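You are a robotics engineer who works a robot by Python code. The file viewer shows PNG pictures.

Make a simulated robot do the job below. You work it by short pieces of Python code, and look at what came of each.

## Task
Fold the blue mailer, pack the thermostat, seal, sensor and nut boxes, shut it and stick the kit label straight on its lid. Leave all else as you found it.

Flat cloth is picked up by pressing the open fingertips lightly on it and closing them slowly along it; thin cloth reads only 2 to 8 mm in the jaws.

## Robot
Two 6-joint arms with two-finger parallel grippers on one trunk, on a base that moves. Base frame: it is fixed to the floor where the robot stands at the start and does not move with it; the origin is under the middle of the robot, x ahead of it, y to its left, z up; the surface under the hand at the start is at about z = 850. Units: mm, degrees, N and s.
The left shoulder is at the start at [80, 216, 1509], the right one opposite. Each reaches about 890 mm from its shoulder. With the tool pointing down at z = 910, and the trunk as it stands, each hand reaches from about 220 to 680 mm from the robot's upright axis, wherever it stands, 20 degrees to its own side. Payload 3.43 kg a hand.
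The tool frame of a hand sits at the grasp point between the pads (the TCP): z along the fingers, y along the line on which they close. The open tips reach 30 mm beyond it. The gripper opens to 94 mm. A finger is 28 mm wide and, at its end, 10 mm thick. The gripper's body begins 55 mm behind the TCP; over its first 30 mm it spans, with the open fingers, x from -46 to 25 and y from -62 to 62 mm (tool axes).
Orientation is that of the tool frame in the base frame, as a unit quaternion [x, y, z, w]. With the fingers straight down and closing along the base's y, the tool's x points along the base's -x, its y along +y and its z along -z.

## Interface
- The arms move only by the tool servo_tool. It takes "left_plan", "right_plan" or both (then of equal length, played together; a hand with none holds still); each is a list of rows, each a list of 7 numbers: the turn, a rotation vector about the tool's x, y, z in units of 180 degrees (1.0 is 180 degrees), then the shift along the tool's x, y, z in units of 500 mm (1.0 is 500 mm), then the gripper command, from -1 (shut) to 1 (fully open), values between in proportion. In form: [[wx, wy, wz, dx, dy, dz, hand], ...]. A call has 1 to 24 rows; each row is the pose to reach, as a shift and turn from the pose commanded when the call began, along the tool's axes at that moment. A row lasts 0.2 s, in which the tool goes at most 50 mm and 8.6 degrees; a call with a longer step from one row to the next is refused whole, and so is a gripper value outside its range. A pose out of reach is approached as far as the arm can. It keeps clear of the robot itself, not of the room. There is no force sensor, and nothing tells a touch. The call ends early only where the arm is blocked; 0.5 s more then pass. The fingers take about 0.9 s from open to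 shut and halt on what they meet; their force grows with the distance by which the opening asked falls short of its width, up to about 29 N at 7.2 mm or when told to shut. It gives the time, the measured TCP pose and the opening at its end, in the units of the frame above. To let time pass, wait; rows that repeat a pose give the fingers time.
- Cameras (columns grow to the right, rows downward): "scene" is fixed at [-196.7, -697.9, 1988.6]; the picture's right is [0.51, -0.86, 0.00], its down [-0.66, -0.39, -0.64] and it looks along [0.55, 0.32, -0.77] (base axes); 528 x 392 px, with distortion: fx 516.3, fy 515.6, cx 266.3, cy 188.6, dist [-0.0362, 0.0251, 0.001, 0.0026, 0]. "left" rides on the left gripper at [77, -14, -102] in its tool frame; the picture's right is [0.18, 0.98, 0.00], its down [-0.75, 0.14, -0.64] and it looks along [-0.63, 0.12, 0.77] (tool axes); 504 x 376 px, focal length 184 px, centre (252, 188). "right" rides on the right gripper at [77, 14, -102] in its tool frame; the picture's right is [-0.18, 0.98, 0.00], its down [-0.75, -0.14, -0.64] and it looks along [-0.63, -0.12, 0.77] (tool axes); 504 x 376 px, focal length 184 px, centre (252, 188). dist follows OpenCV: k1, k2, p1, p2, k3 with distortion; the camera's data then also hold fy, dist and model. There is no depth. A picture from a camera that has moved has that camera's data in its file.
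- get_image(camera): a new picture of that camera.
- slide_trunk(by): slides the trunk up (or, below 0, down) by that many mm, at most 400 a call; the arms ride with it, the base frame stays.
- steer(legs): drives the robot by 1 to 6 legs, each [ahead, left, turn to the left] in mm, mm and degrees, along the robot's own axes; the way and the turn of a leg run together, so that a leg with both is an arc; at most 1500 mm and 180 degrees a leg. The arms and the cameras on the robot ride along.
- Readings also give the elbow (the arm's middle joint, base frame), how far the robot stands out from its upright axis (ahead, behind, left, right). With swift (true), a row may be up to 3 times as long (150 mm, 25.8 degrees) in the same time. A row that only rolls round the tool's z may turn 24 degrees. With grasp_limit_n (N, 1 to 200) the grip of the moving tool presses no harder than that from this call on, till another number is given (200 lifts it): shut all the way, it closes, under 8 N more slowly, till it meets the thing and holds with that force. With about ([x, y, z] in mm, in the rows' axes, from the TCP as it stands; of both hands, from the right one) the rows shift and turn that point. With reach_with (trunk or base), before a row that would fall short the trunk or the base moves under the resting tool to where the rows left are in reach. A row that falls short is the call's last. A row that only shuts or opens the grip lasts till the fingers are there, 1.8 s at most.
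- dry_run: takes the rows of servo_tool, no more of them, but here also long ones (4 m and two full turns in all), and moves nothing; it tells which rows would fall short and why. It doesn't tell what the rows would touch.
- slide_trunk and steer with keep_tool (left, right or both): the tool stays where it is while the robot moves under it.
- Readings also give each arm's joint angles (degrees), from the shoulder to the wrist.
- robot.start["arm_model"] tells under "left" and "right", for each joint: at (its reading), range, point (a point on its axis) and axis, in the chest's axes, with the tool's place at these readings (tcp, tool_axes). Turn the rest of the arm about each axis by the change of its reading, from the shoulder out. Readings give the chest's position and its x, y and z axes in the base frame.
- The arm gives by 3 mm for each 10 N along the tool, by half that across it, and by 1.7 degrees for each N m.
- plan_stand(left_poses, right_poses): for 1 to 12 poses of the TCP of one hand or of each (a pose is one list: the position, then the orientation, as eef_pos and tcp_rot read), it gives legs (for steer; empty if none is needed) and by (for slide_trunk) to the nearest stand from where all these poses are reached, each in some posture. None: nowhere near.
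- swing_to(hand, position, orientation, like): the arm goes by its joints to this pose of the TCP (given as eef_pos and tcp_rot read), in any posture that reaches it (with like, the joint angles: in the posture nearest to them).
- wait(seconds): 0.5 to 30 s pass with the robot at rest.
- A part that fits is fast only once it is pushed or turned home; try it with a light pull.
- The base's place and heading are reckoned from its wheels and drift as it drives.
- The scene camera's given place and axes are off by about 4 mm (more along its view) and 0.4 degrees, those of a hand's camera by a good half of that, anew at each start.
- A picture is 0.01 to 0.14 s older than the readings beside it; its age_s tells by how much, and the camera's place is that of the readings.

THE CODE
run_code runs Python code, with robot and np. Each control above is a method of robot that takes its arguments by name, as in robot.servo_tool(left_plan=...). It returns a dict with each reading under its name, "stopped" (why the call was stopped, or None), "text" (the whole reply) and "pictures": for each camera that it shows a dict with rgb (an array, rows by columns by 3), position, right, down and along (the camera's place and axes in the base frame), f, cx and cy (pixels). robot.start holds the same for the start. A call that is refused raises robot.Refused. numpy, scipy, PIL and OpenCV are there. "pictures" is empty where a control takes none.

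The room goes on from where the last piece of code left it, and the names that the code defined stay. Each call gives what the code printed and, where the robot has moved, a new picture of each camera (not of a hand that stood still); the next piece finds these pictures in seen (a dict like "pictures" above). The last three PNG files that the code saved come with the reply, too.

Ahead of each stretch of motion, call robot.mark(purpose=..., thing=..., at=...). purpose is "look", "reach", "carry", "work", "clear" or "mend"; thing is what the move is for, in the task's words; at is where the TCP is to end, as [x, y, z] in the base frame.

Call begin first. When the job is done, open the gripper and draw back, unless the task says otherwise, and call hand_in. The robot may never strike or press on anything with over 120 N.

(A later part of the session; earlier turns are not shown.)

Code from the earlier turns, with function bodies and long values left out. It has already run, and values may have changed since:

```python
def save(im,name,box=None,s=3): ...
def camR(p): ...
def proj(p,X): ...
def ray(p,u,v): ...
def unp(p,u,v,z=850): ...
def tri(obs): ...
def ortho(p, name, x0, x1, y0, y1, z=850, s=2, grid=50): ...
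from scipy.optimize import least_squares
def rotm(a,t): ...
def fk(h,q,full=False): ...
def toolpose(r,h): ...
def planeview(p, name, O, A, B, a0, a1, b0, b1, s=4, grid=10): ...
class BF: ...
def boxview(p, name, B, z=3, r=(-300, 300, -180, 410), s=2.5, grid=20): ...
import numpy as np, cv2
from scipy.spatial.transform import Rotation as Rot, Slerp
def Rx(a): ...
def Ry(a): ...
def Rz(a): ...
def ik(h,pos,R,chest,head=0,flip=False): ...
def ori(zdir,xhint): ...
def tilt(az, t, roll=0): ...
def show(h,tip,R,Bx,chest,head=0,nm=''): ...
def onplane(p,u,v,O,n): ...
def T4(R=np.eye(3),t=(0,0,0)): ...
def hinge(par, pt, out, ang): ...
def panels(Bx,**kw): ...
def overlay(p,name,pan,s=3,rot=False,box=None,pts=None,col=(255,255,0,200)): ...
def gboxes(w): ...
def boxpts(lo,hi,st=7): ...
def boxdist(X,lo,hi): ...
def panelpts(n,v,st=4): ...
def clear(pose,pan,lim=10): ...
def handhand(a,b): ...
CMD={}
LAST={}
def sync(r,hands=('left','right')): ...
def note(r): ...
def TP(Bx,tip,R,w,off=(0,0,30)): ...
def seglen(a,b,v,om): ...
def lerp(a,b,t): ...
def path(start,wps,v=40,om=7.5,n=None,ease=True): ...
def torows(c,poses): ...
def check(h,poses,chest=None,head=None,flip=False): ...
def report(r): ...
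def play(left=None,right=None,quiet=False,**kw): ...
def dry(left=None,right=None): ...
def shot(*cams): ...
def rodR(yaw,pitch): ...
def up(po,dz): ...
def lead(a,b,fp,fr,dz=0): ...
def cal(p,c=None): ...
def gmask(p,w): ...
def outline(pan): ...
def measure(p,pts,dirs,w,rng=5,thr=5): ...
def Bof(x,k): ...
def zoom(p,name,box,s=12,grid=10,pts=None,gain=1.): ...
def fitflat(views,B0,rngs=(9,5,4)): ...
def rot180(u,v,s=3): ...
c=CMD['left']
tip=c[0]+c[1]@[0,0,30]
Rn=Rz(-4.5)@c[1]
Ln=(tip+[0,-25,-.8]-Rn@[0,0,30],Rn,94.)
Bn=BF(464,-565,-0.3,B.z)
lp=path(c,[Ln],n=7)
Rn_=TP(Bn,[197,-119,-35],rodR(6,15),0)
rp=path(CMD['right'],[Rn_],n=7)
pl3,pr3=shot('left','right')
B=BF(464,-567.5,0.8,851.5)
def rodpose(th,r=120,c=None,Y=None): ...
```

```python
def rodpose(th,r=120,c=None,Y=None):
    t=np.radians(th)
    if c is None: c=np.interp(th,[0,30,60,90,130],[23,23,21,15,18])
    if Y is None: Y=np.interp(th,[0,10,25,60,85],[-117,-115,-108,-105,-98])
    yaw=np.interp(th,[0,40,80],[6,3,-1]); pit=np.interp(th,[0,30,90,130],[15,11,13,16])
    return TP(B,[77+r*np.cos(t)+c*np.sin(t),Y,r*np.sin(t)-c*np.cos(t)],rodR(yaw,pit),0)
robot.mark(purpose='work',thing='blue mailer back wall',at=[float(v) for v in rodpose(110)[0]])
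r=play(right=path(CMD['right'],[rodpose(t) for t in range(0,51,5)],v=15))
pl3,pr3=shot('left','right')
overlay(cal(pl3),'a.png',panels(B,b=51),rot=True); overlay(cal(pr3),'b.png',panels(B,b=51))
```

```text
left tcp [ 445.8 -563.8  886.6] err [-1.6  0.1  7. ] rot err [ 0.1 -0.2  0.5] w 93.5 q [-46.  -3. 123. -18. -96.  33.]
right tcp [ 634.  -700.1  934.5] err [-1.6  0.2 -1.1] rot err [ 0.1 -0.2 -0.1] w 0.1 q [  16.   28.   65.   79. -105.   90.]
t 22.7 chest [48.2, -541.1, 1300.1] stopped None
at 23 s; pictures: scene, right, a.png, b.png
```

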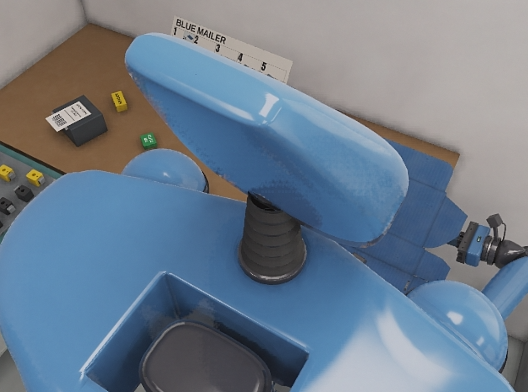

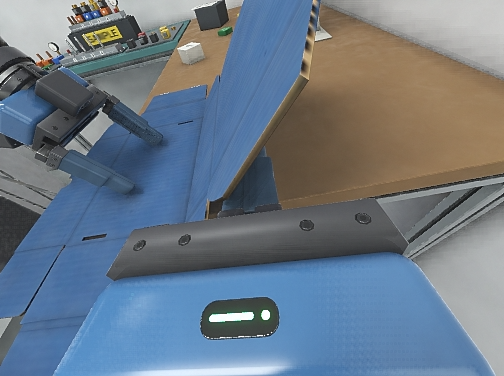

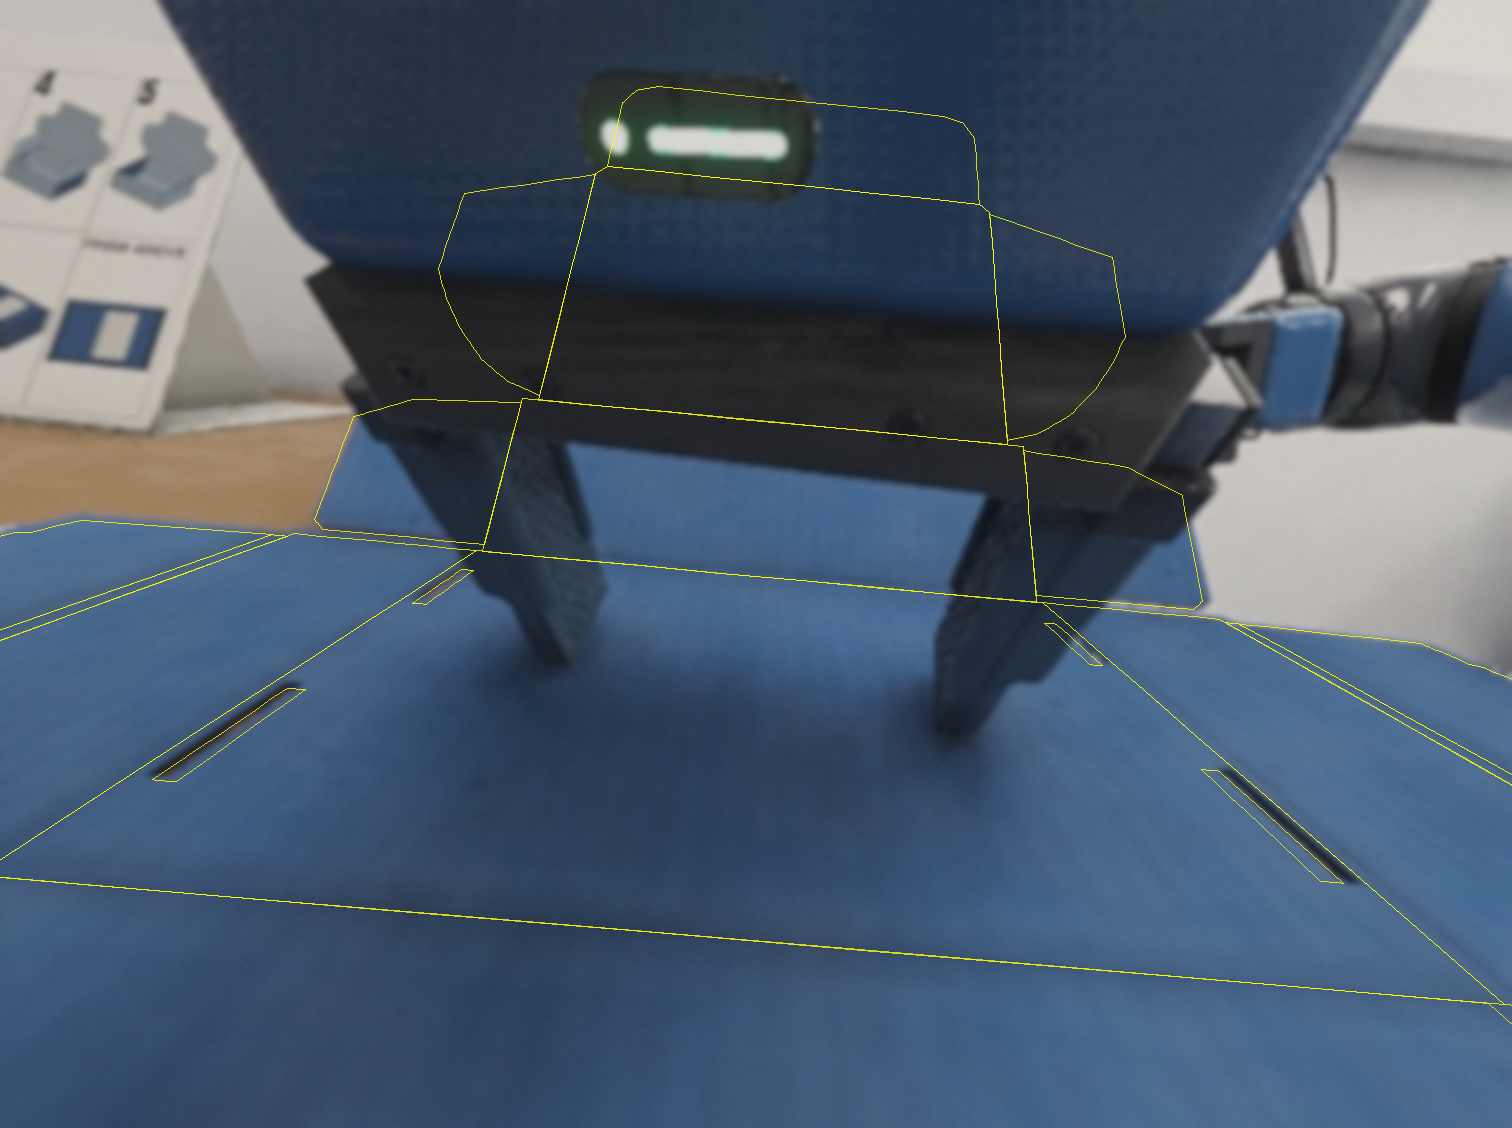

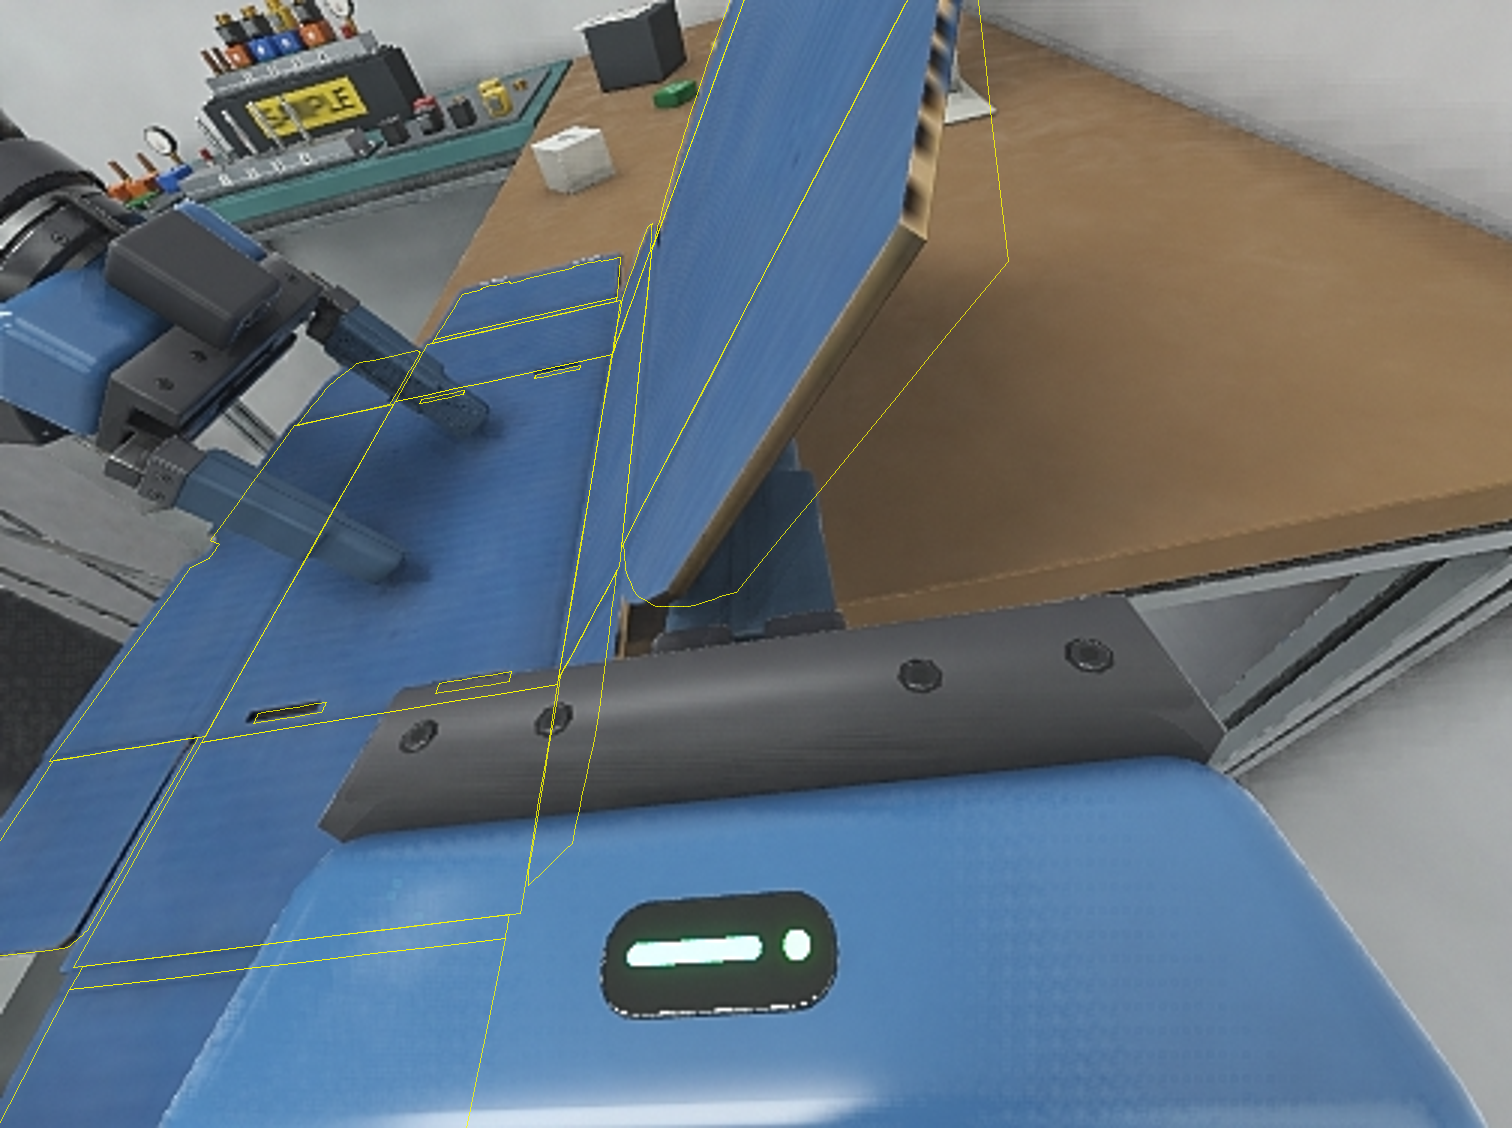

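```python
r=play(right=path(CMD['right'],[rodpose(t) for t in range(55,116,5)],v=18))
pl4,pr4=shot('left','right')
r=play(right=path(CMD['right'],[rodpose(t) for t in range(110,74,-5)],v=20))
pl5,pr5=shot('left','right')
overlay(cal(pr4),'a.png',panels(B,b=115)); overlay(cal(pr5),'b.png',panels(B,b=90)); overlay(cal(pl5),'c.png',panels(B,b=90),rot=True)
```

```text
left tcp [ 445.5 -564.   886.6] err [-1.9 -0.1  7. ] rot err [ 0.  -0.2  0.3] w 93.5 q [-46.  -3. 123. -18. -95.  33.]
right tcp [ 505.7 -694.4  975.4] err [-2.2 -0.5  0.3] rot err [ 0.  -0.5 -0.1] w 0.1 q [  20.   10.  102.   83. -115.  106.]
t 25.0 chest [47.8, -540.9, 1300.2] stopped None
left tcp [ 445.5 -564.   886.6] err [-1.9 -0.1  7. ] rot err [ 0.  -0.2  0.3] w 93.5 q [-46.  -3. 123. -18. -96.  33.]
right tcp [ 591.2 -695.9  968.6] err [-0.3 -0.1 -0.6] rot err [-0.3 -0.1  0.2] w 0.1 q [  17.   22.   82.   81. -110.  100.]
t 26.6 chest [47.7, -540.9, 1300.1] stopped None
at 27 s; pictures: scene, right, a.png, b.png, c.png
```

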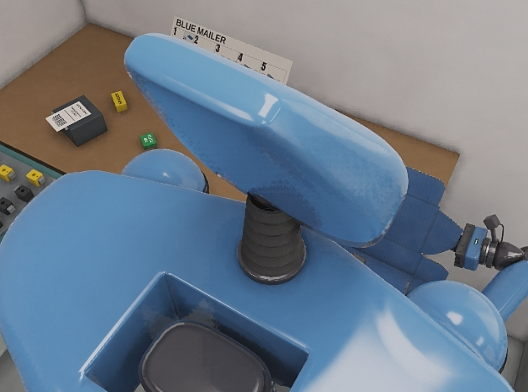

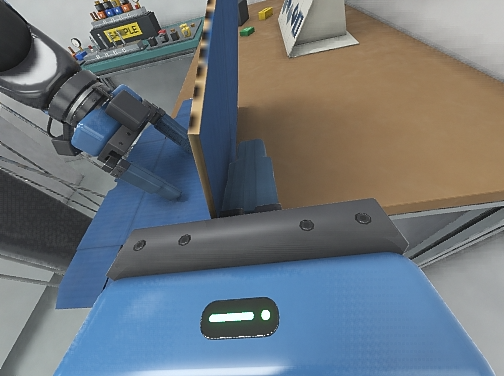

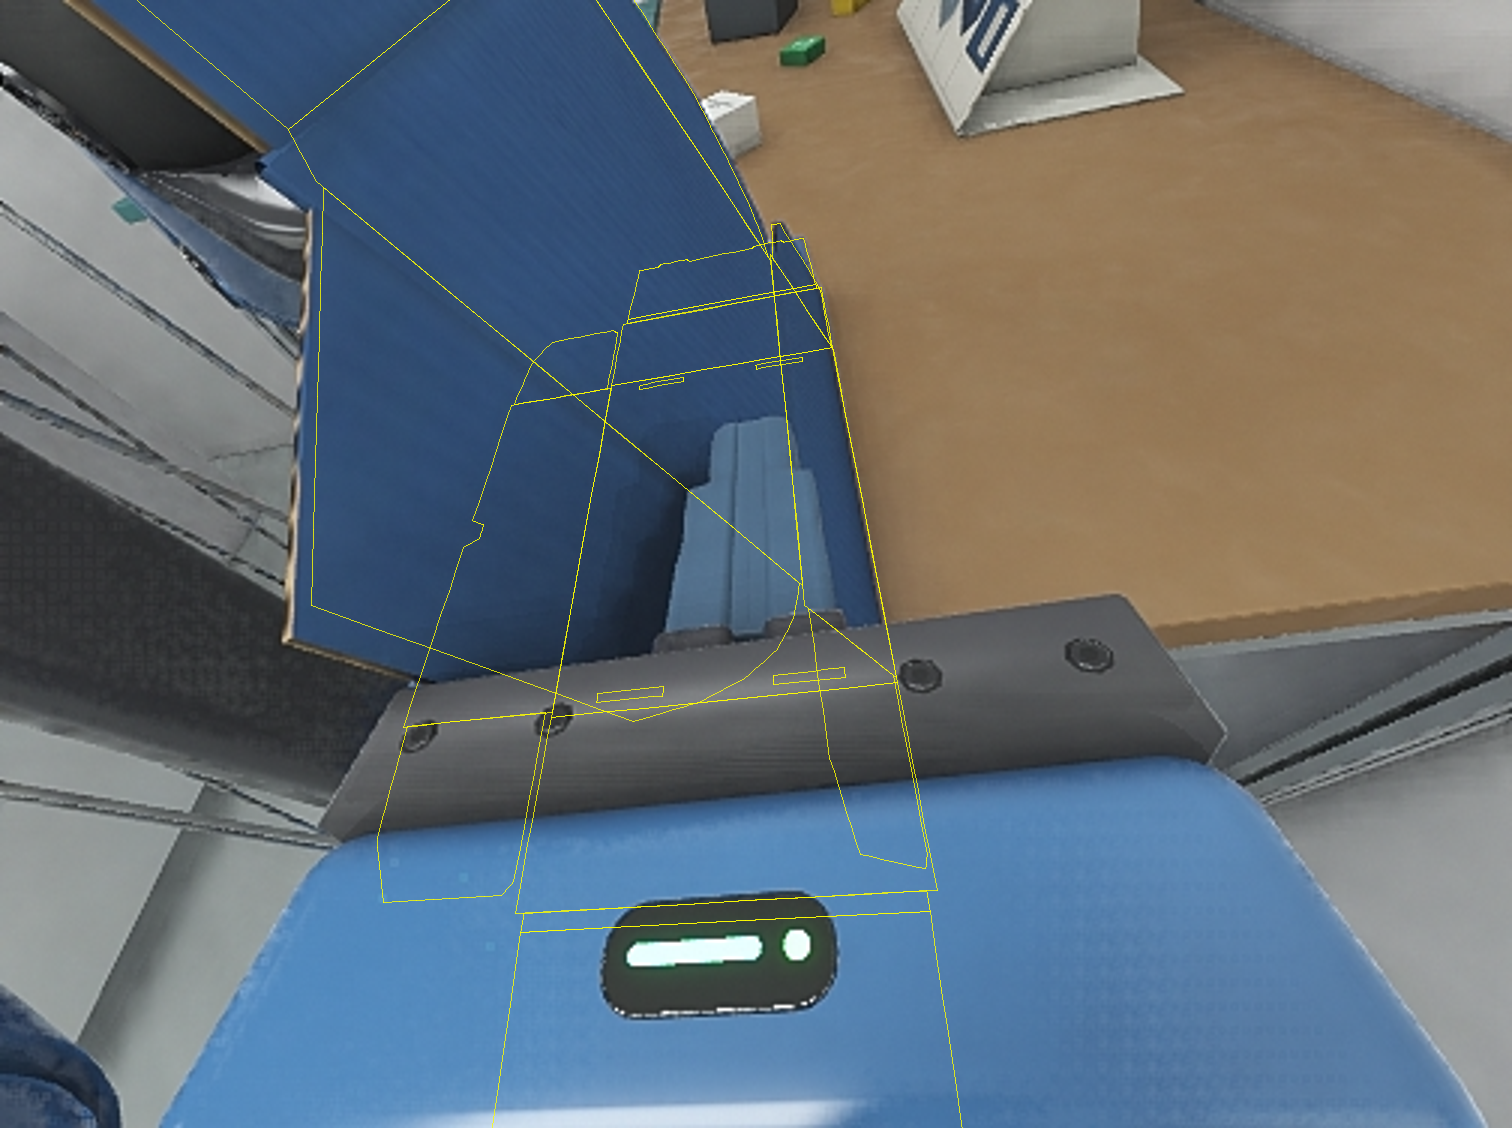

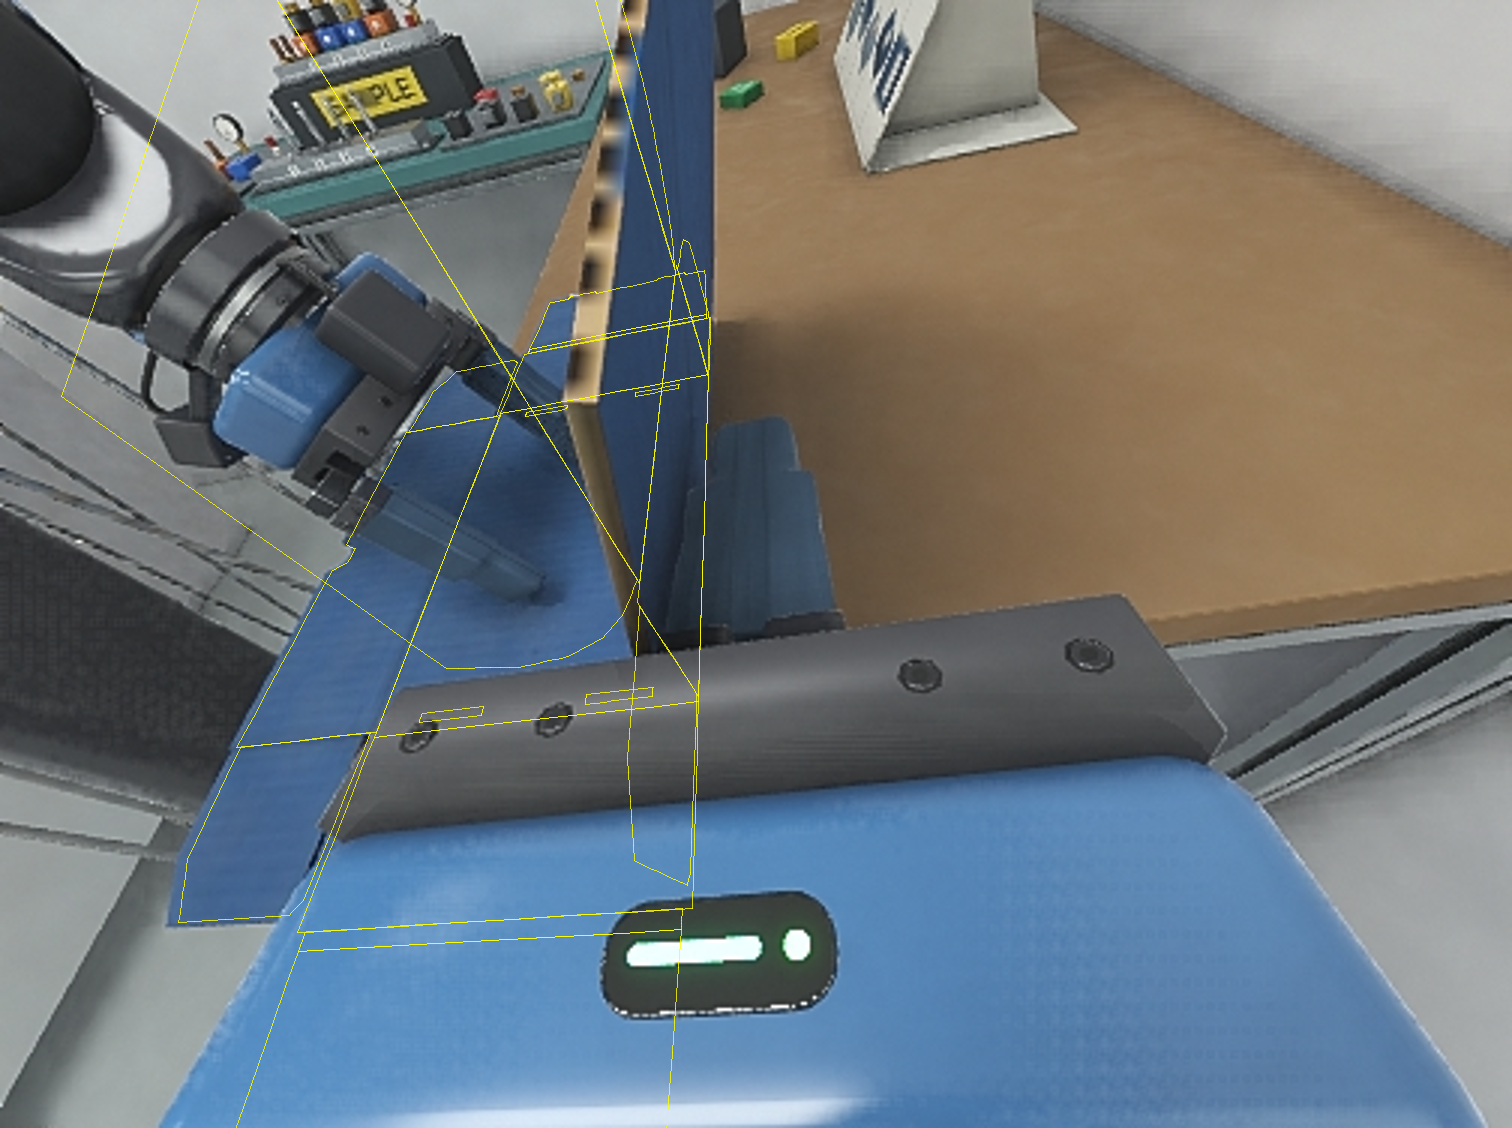

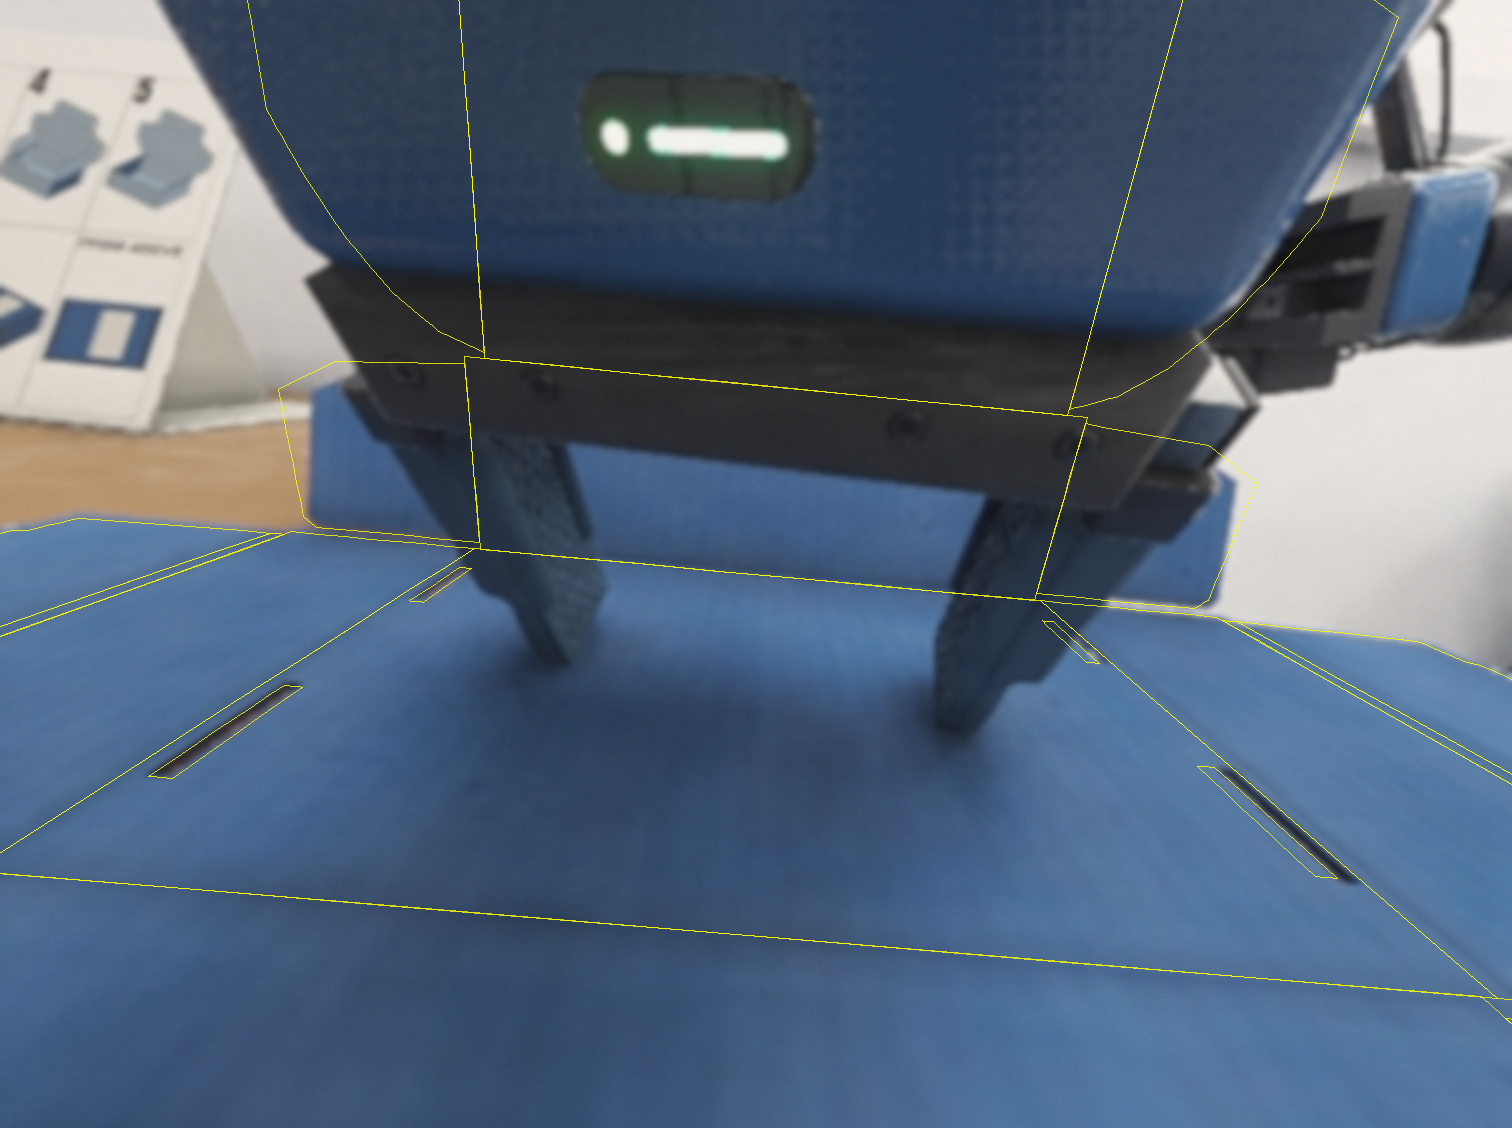

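```python
def px(u,v,s=3,rot=False): return rot180(u,v,s) if rot else (u/s-.5,v/s-.5)
def ppoint(pan,n,xy): return (pan[n][1]@[xy[0],xy[1],xy[2] if len(xy)>2 else 0,1])[:3]
def fitang(obs,Bx,st,free,freeB=False,pri=60):
    x0=np.array([st.get(k,0) for k in free]+([Bx.x,Bx.y,Bx.a] if freeB else []),float)
    def un(x):
        s=dict(st); s.update(dict(zip(free,x))); return (BF(*x[-3:],Bx.z) if freeB else Bx),s
    def res(x):
        b,s=un(x); pan=panels(b,**s)
        return np.r_[np.concatenate([proj(cal(p),ppoint(pan,n,xy))-uv for p,n,xy,uv in obs]),(x-x0)/pri]
    s=least_squares(res,x0); b,st2=un(s.x)
    print({k:round(float(st2[k]),1) for k in free},np.round([b.x,b.y,b.a],1),'res',s.fun[:2*len(obs)].round(1)); return b,st2
_,s5=fitang([(pr5,'dr',(65,122),px(583,402)),(pl5,'ebl',(71.5,-57),px(312,398,rot=True)),(pl5,'ebr',(71.5,57),px(1235,485,rot=True)),(pl5,'ebl',(71.5,-7),px(309,520,rot=True)),(pl5,'ebr',(71.5,7),px(1218,597,rot=True))],B,dict(b=75),['b','lid','dr'],pri=10)
_,s4=fitang([(pr4,'dr',(65,122),px(288,638)),(pr4,'dr',(0,145),px(310,208))],B,dict(b=115),['b','lid','dr'],pri=10)
print(clear(CMD['right'],panels(B,**s5),15))
zoom(cal(pr5),'a.png',(170,100,300,230),s=9,gain=1.6); overlay(cal(pl4),'b.png',panels(B,**s4),rot=True)
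```

```text
{'b': 65.1, 'lid': 19.4, 'dr': 0.2} [ 464.  -567.5    0.8] res [-0.7 -6.9 -5.4 -0.5 10.   0.6 -0.1  1.2  5.2 -0.7]
{'b': 110.4, 'lid': 9.0, 'dr': 6.8} [ 464.  -567.5    0.8] res [-1.1 -1.6  1.4  1.1]
{'f+/lid': 10.1, 'f-/lid': 0.2, 'g-/lid': 13.6, 'f+/dr': 10.0, 'f-/dr': 0.2, 'g+/dr': 9.5, 'g-/dr': -5.4, 'body/dr': 3.8}
at 27 s; pictures: a.png, b.png
```

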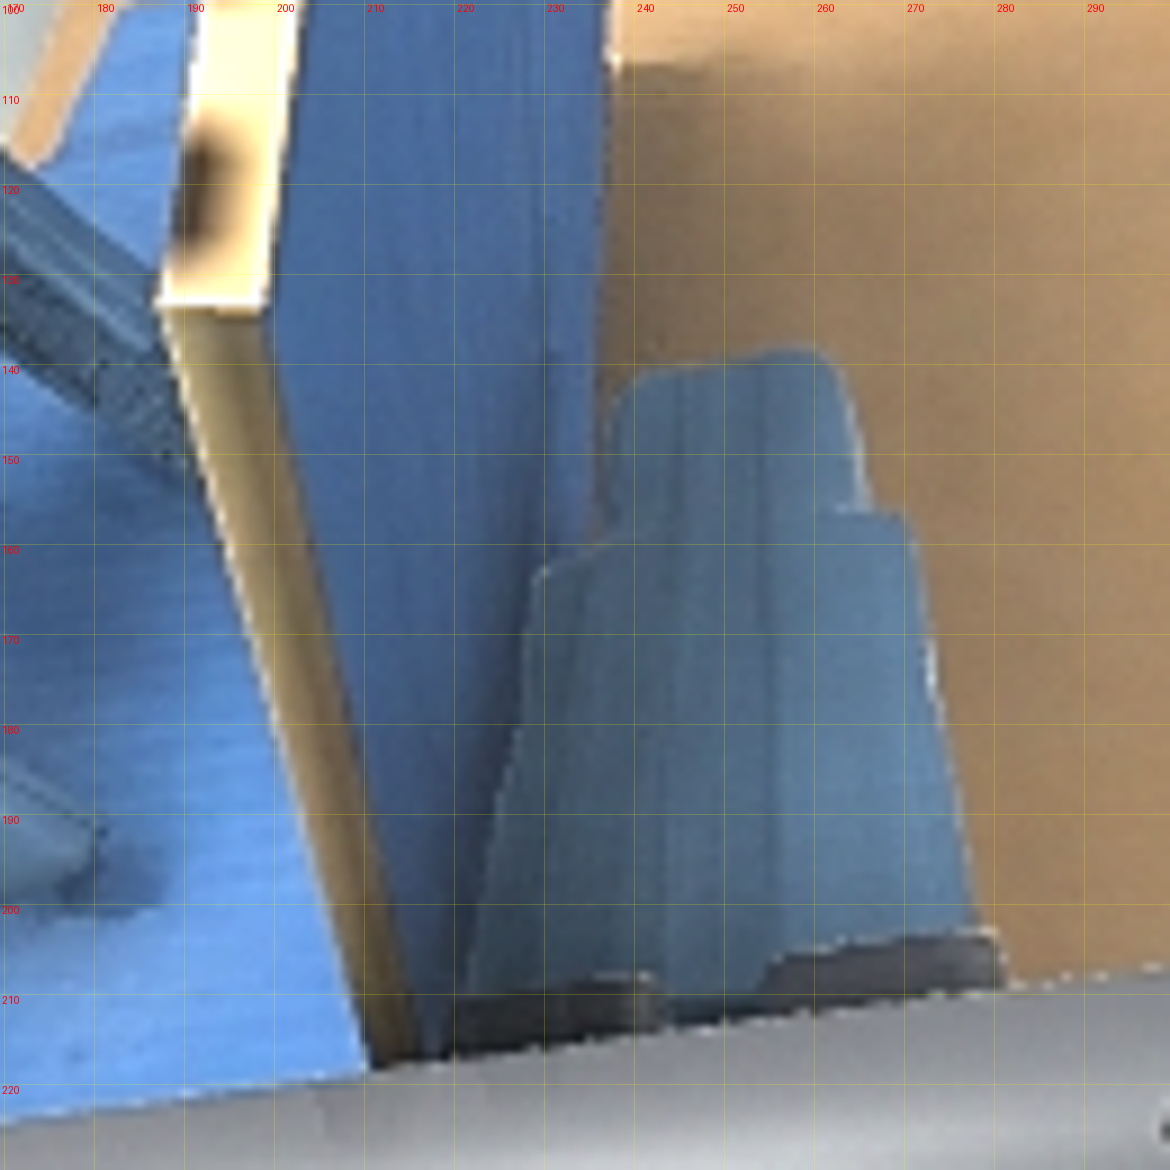

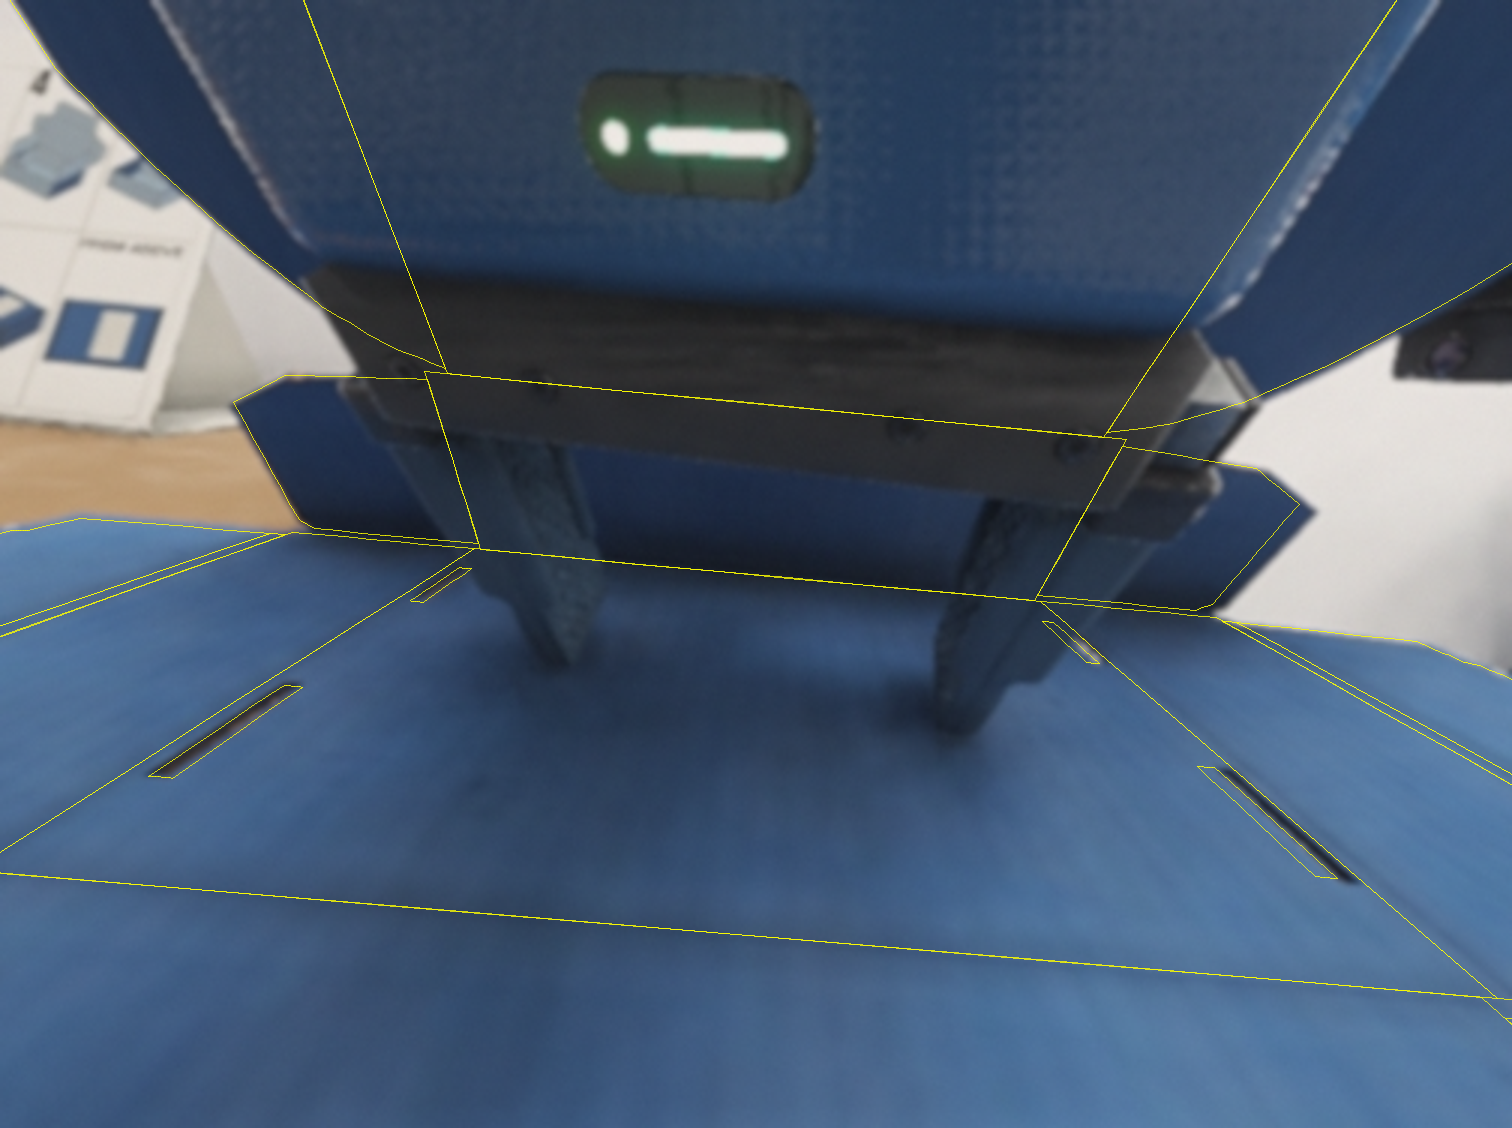

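```python
B2,s5=fitang([(pl5,'ebl',(71.5,-57),px(312,398,rot=True)),(pl5,'ebr',(71.5,57),px(1235,485,rot=True)),(pl5,'ebl',(71.5,-7),px(309,520,rot=True)),(pl5,'ebr',(71.5,7),px(1218,597,rot=True)),
 (pl5,'base',(-25,-111.5,1.2),px(1225,769,rot=True)),(pl5,'base',(-56,-111.5,1.2),px(1352,881,rot=True)),(pl5,'base',(-25,111.5,1.2),px(292,685,rot=True)),(pl5,'base',(-56,111.5,1.2),px(155,775,rot=True))],B,dict(b=75),['b'],freeB=True)
for lid in(0,3,6):
    s=dict(s5,lid=lid); pan=panels(B2,**s); print(lid,proj(cal(pr5),ppoint(pan,'dr',(65,122)))*3,clear(CMD['right'],pan,8))
overlay(cal(pr5),'a.png',panels(B2,**s5))
```

```text
{'b': 74.7} [ 461.9 -569.3    0.6] res [-0.3  1.6  0.2  1.1 -0.1  0.8  1.1 -1.8  0.8 -0.6  0.6 -1.4 -0.5 -0.5 -0.9 -1.5]
0 [642.25694252 377.22521589] {'f-/lid': 5.1, 'f-/dr': 4.7, 'g-/dr': -2.6, 'body/dr': 1.6}
3 [561.83488745 374.64789329] {'f-/dr': 7.8, 'g-/dr': 0.5, 'body/dr': 1.7}
6 [481.42144579 375.70422688] {'g-/dr': 4.1, 'body/dr': 1.7}
at 27 s; pictures: a.png
```

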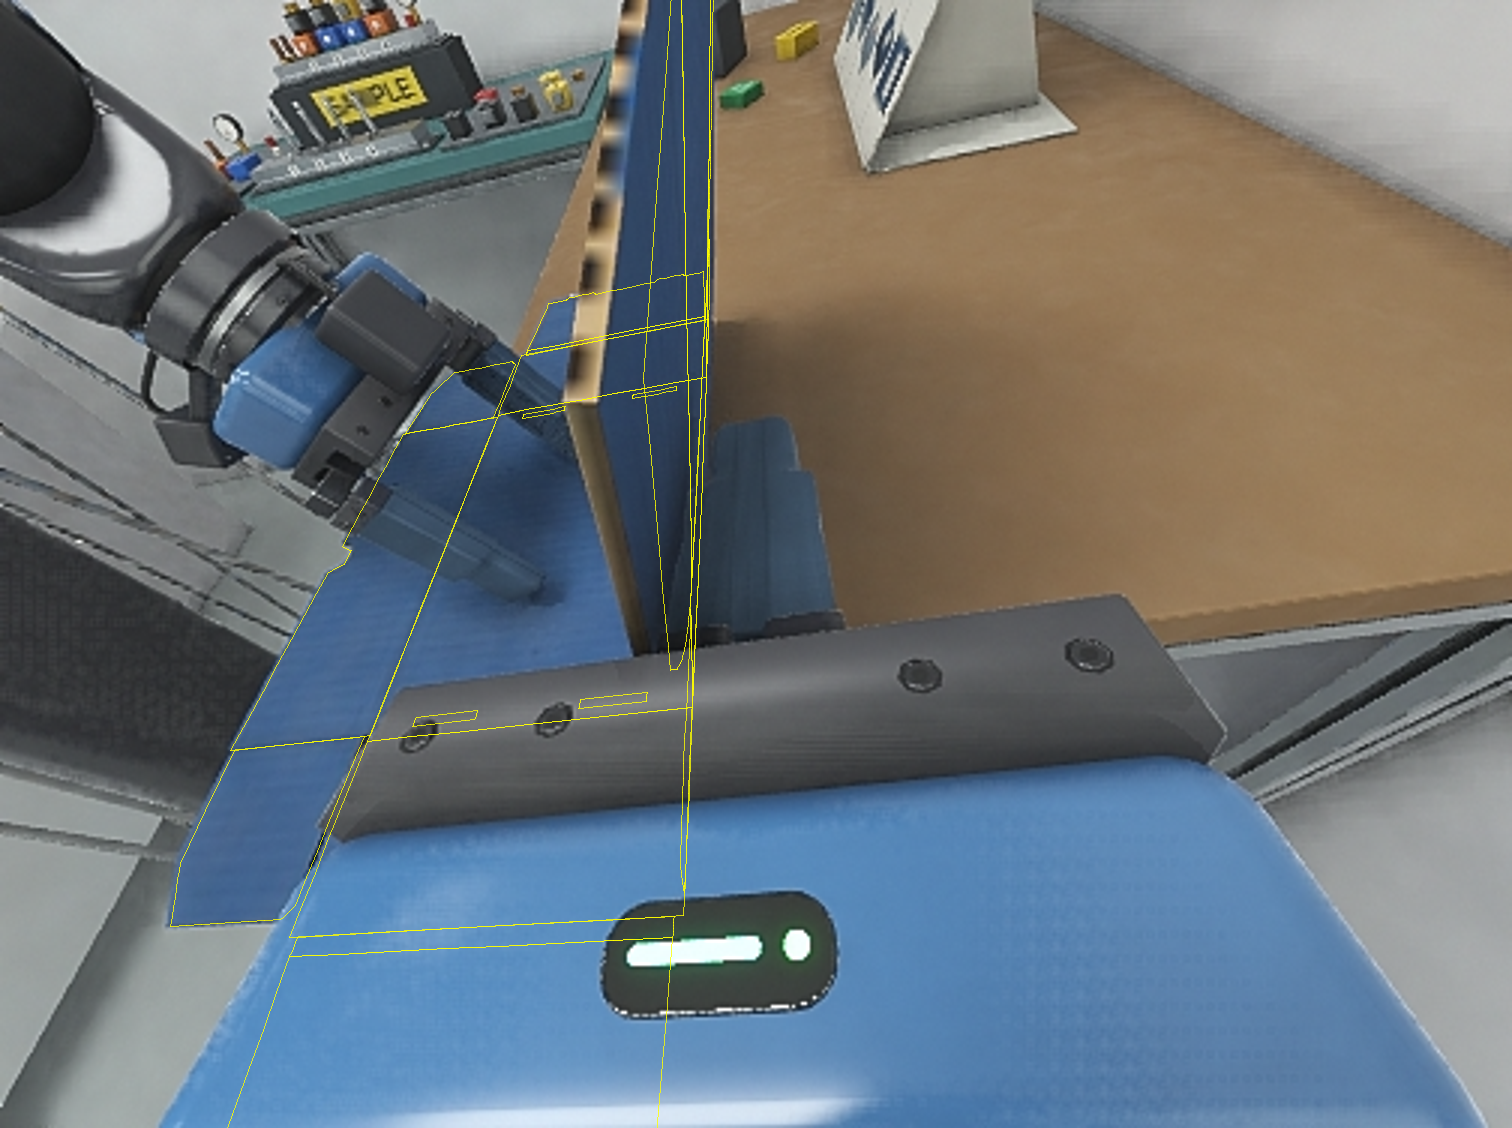

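```python
B=BF(462.8,-568.6,0.7,851.5)
def turn(po,rv_tool,off=(0,0,30),d=(0,0,0)):
    pt=po[0]+po[1]@np.array(off,float); R=po[1]@Rot.from_rotvec(np.radians(rv_tool)).as_matrix()
    return (pt+np.array(d,float)-R@np.array(off,float),R,po[2])
c=CMD['left']
L2=turn(c,[0,-25,0],(14,0,30),(0,0,2.2)); print(L2[1][:,2])
def rodpose2(th,r=115):
    t=np.radians(th); c=np.interp(th,[75,90,135],[18,16,20])
    yaw=np.interp(th,[75,95,135],[-.5,1,13]); pit=np.interp(th,[75,95,135],[12,14,20])
    return TP(B,[77+r*np.cos(t)+c*np.sin(t),-98,r*np.sin(t)-c*np.cos(t)],rodR(yaw,pit),0)
for th in (80,90,100,110,120,130,138,142):
    po=rodpose2(th); pan=panels(B,b=th-3,lid=8); print(th,clear(po,pan,4),{k:v for k,v in clear(L2,pan,15).items() if 'base' not in k},handhand(po,L2),ik('right',po[0],po[1],LAST['chest position'])[2].round(1))
check('left',path(c,[L2]));
```

```text
[ 0.81118011 -0.11400393 -0.57357644]
80 {'g-/dr': -2.0, 'body/dr': 1.0} {'cam/f': -7.1} (141.2, 'f-/f-') 5.1
90 {'f-/lid': 3.2, 'f-/dr': 3.2, 'g-/dr': -2.0, 'body/dr': -0.1} {'cam/f': -7.1} (128.6, 'f-/f-') 4.3
100 {'f-/lid': 1.7, 'f-/dr': 1.9, 'g-/dr': -2.5, 'body/dr': -1.6} {'cam/f': -7.1} (117.0, 'f-/f-') 4.5
110 {'f-/lid': 0.8, 'f-/dr': 0.8, 'g-/dr': -2.7, 'body/dr': -4.5} {'cam/f': -7.1} (105.2, 'f-/f-') 5.4
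120 {'f-/lid': 0.3, 'f-/dr': 0.5, 'g-/dr': -2.1, 'body/dr': -8.4} {'cam/f': -7.1} (91.3, 'f-/g-') 6.3
130 {'f-/lid': 0.1, 'f-/dr': 1.0, 'g-/dr': -0.9, 'body/dr': -12.3} {'cam/f': -7.1} (76.5, 'f-/g-') 7.4
138 {'f-/lid': 0.9, 'f-/dr': 1.6, 'g-/dr': 1.3, 'body/dr': -10.5} {'cam/f': -7.1, 'body/lid': 3.4, 'body2/lid': 0.1, 'wrist/lid': 5.8, 'body2/tuck': 1.5, 'wrist/tuck': 5.1} (65.2, 'f-/g-') 7.9
142 {'f-/lid': 0.4, 'f-/dr': 1.9, 'g-/dr': 2.1, 'body/dr': -9.2} {'cam/f': -7.1, 'body/lid': -7.4, 'body2/lid': -12.7, 'wrist/lid': 1.5, 'body2/tuck': -9.2, 'wrist/tuck': -12.7} (59.9, 'f-/g-') 7.8
left 5 rows; d max 398 min margin 23.8 q min [-57. -15. 122. -41. -90.  34.] max [-47.  -5. 123. -20. -69.  50.] step 7.0
at 27 s; pictures: none, as the robot has not moved
```

```python
L2=turn(c,[0,-23,0],(14,0,30),(0,0,2.0))
def rodpose2(th,r=115):
    t=np.radians(th); c=np.interp(th,[75,90,135],[18,16,19])
    yaw=np.interp(th,[75,95,135],[-.5,1,6]); pit=np.interp(th,[75,95,135],[12,14,19]); Y=np.interp(th,[75,100,130],[-100,-102,-108])
    return TP(B,[77+r*np.cos(t)+c*np.sin(t),Y,r*np.sin(t)-c*np.cos(t)],rodR(yaw,pit),0)
for th in (80,100,120,130,138):
    po=rodpose2(th); pan=panels(B,b=th-3,lid=8); print(th,clear(po,pan,4),{k:v for k,v in clear(L2,pan,5).items() if 'base' not in k},ik('right',po[0],po[1],LAST['chest position'])[2].round(1))
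rp=path(CMD['right'],[rodpose2(t) for t in range(80,139,2)],v=16); lp=path(c,[L2],n=6); print(len(rp)); dry(lp+[L2]*(len(rp)-6),rp)
```

```text
80 {'g-/dr': -2.1, 'body/dr': 3.3} {'cam/f': -3.7} 4.8
100 {'f-/lid': 1.5, 'f-/dr': 1.6, 'g-/dr': -2.3, 'body/dr': 2.4} {'cam/f': -3.7} 3.4
120 {'f-/lid': 0.1, 'f-/dr': -0.0, 'g-/dr': -0.7, 'body/dr': 1.5} {'cam/f': -3.7} 2.3
130 {'f-/lid': 1.8, 'f-/dr': 0.4, 'g-/dr': 0.4, 'body/dr': 1.8} {'cam/f': -3.7} 1.8
138 {'f-/lid': 1.9, 'f-/dr': -0.2, 'g-/dr': 1.6} {'cam/f': -3.7, 'body/lid': 0.4, 'body2/lid': -3.7, 'wrist/lid': 0.2, 'body2/tuck': -2.5, 'wrist/tuck': -1.0} 1.6
10
every row is in reach
at 27 s; pictures: scene
```

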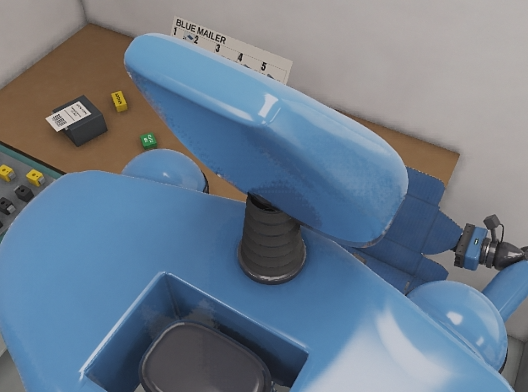

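```python
robot.mark(purpose='work',thing='blue mailer back wall',at=[float(v) for v in rp[-1][0]])
r=play(lp,rp)
pl4,pr4=shot('left','right')
r=play(right=path(CMD['right'],[rodpose2(t) for t in range(134,73,-4)],v=24))
pl5,pr5=shot('left','right')
overlay(cal(pl4),'a.png',panels(B,b=135,lid=8),rot=True); overlay(cal(pr5),'b.png',panels(B,b=90)); overlay(cal(pl5),'c.png',panels(B,b=90),rot=True)
```

```text
left tcp [ 433.8 -564.2  881.8] err [-1.  -2.   3.9] rot err [-0.1 -0.5 -0.1] w 94.0 q [-57. -15. 123. -39. -71.  49.]
right tcp [ 465.7 -705.3  951.8] err [-0.1 -0.5 -0.5] rot err [-0.1 -0.2 -0.1] w 0.1 q [  24.    0.  111.   78. -114.  106.]
t 29.0 chest [48.8, -541.6, 1298.1] stopped None
left tcp [ 433.8 -564.2  881.8] err [-1.  -2.   3.9] rot err [-0.1 -0.5 -0.1] w 94.0 q [-57. -15. 123. -39. -71.  49.]
right tcp [ 590.1 -696.6  964.8] err [-0.5 -0.2  1.5] rot err [ 0.  -0.2  0. ] w 0.1 q [  17.   21.   81.   82. -110.   99.]
t 31.3 chest [48.6, -541.6, 1298.0] stopped None
at 31 s; pictures: scene, right, left, a.png, b.png, c.png
```

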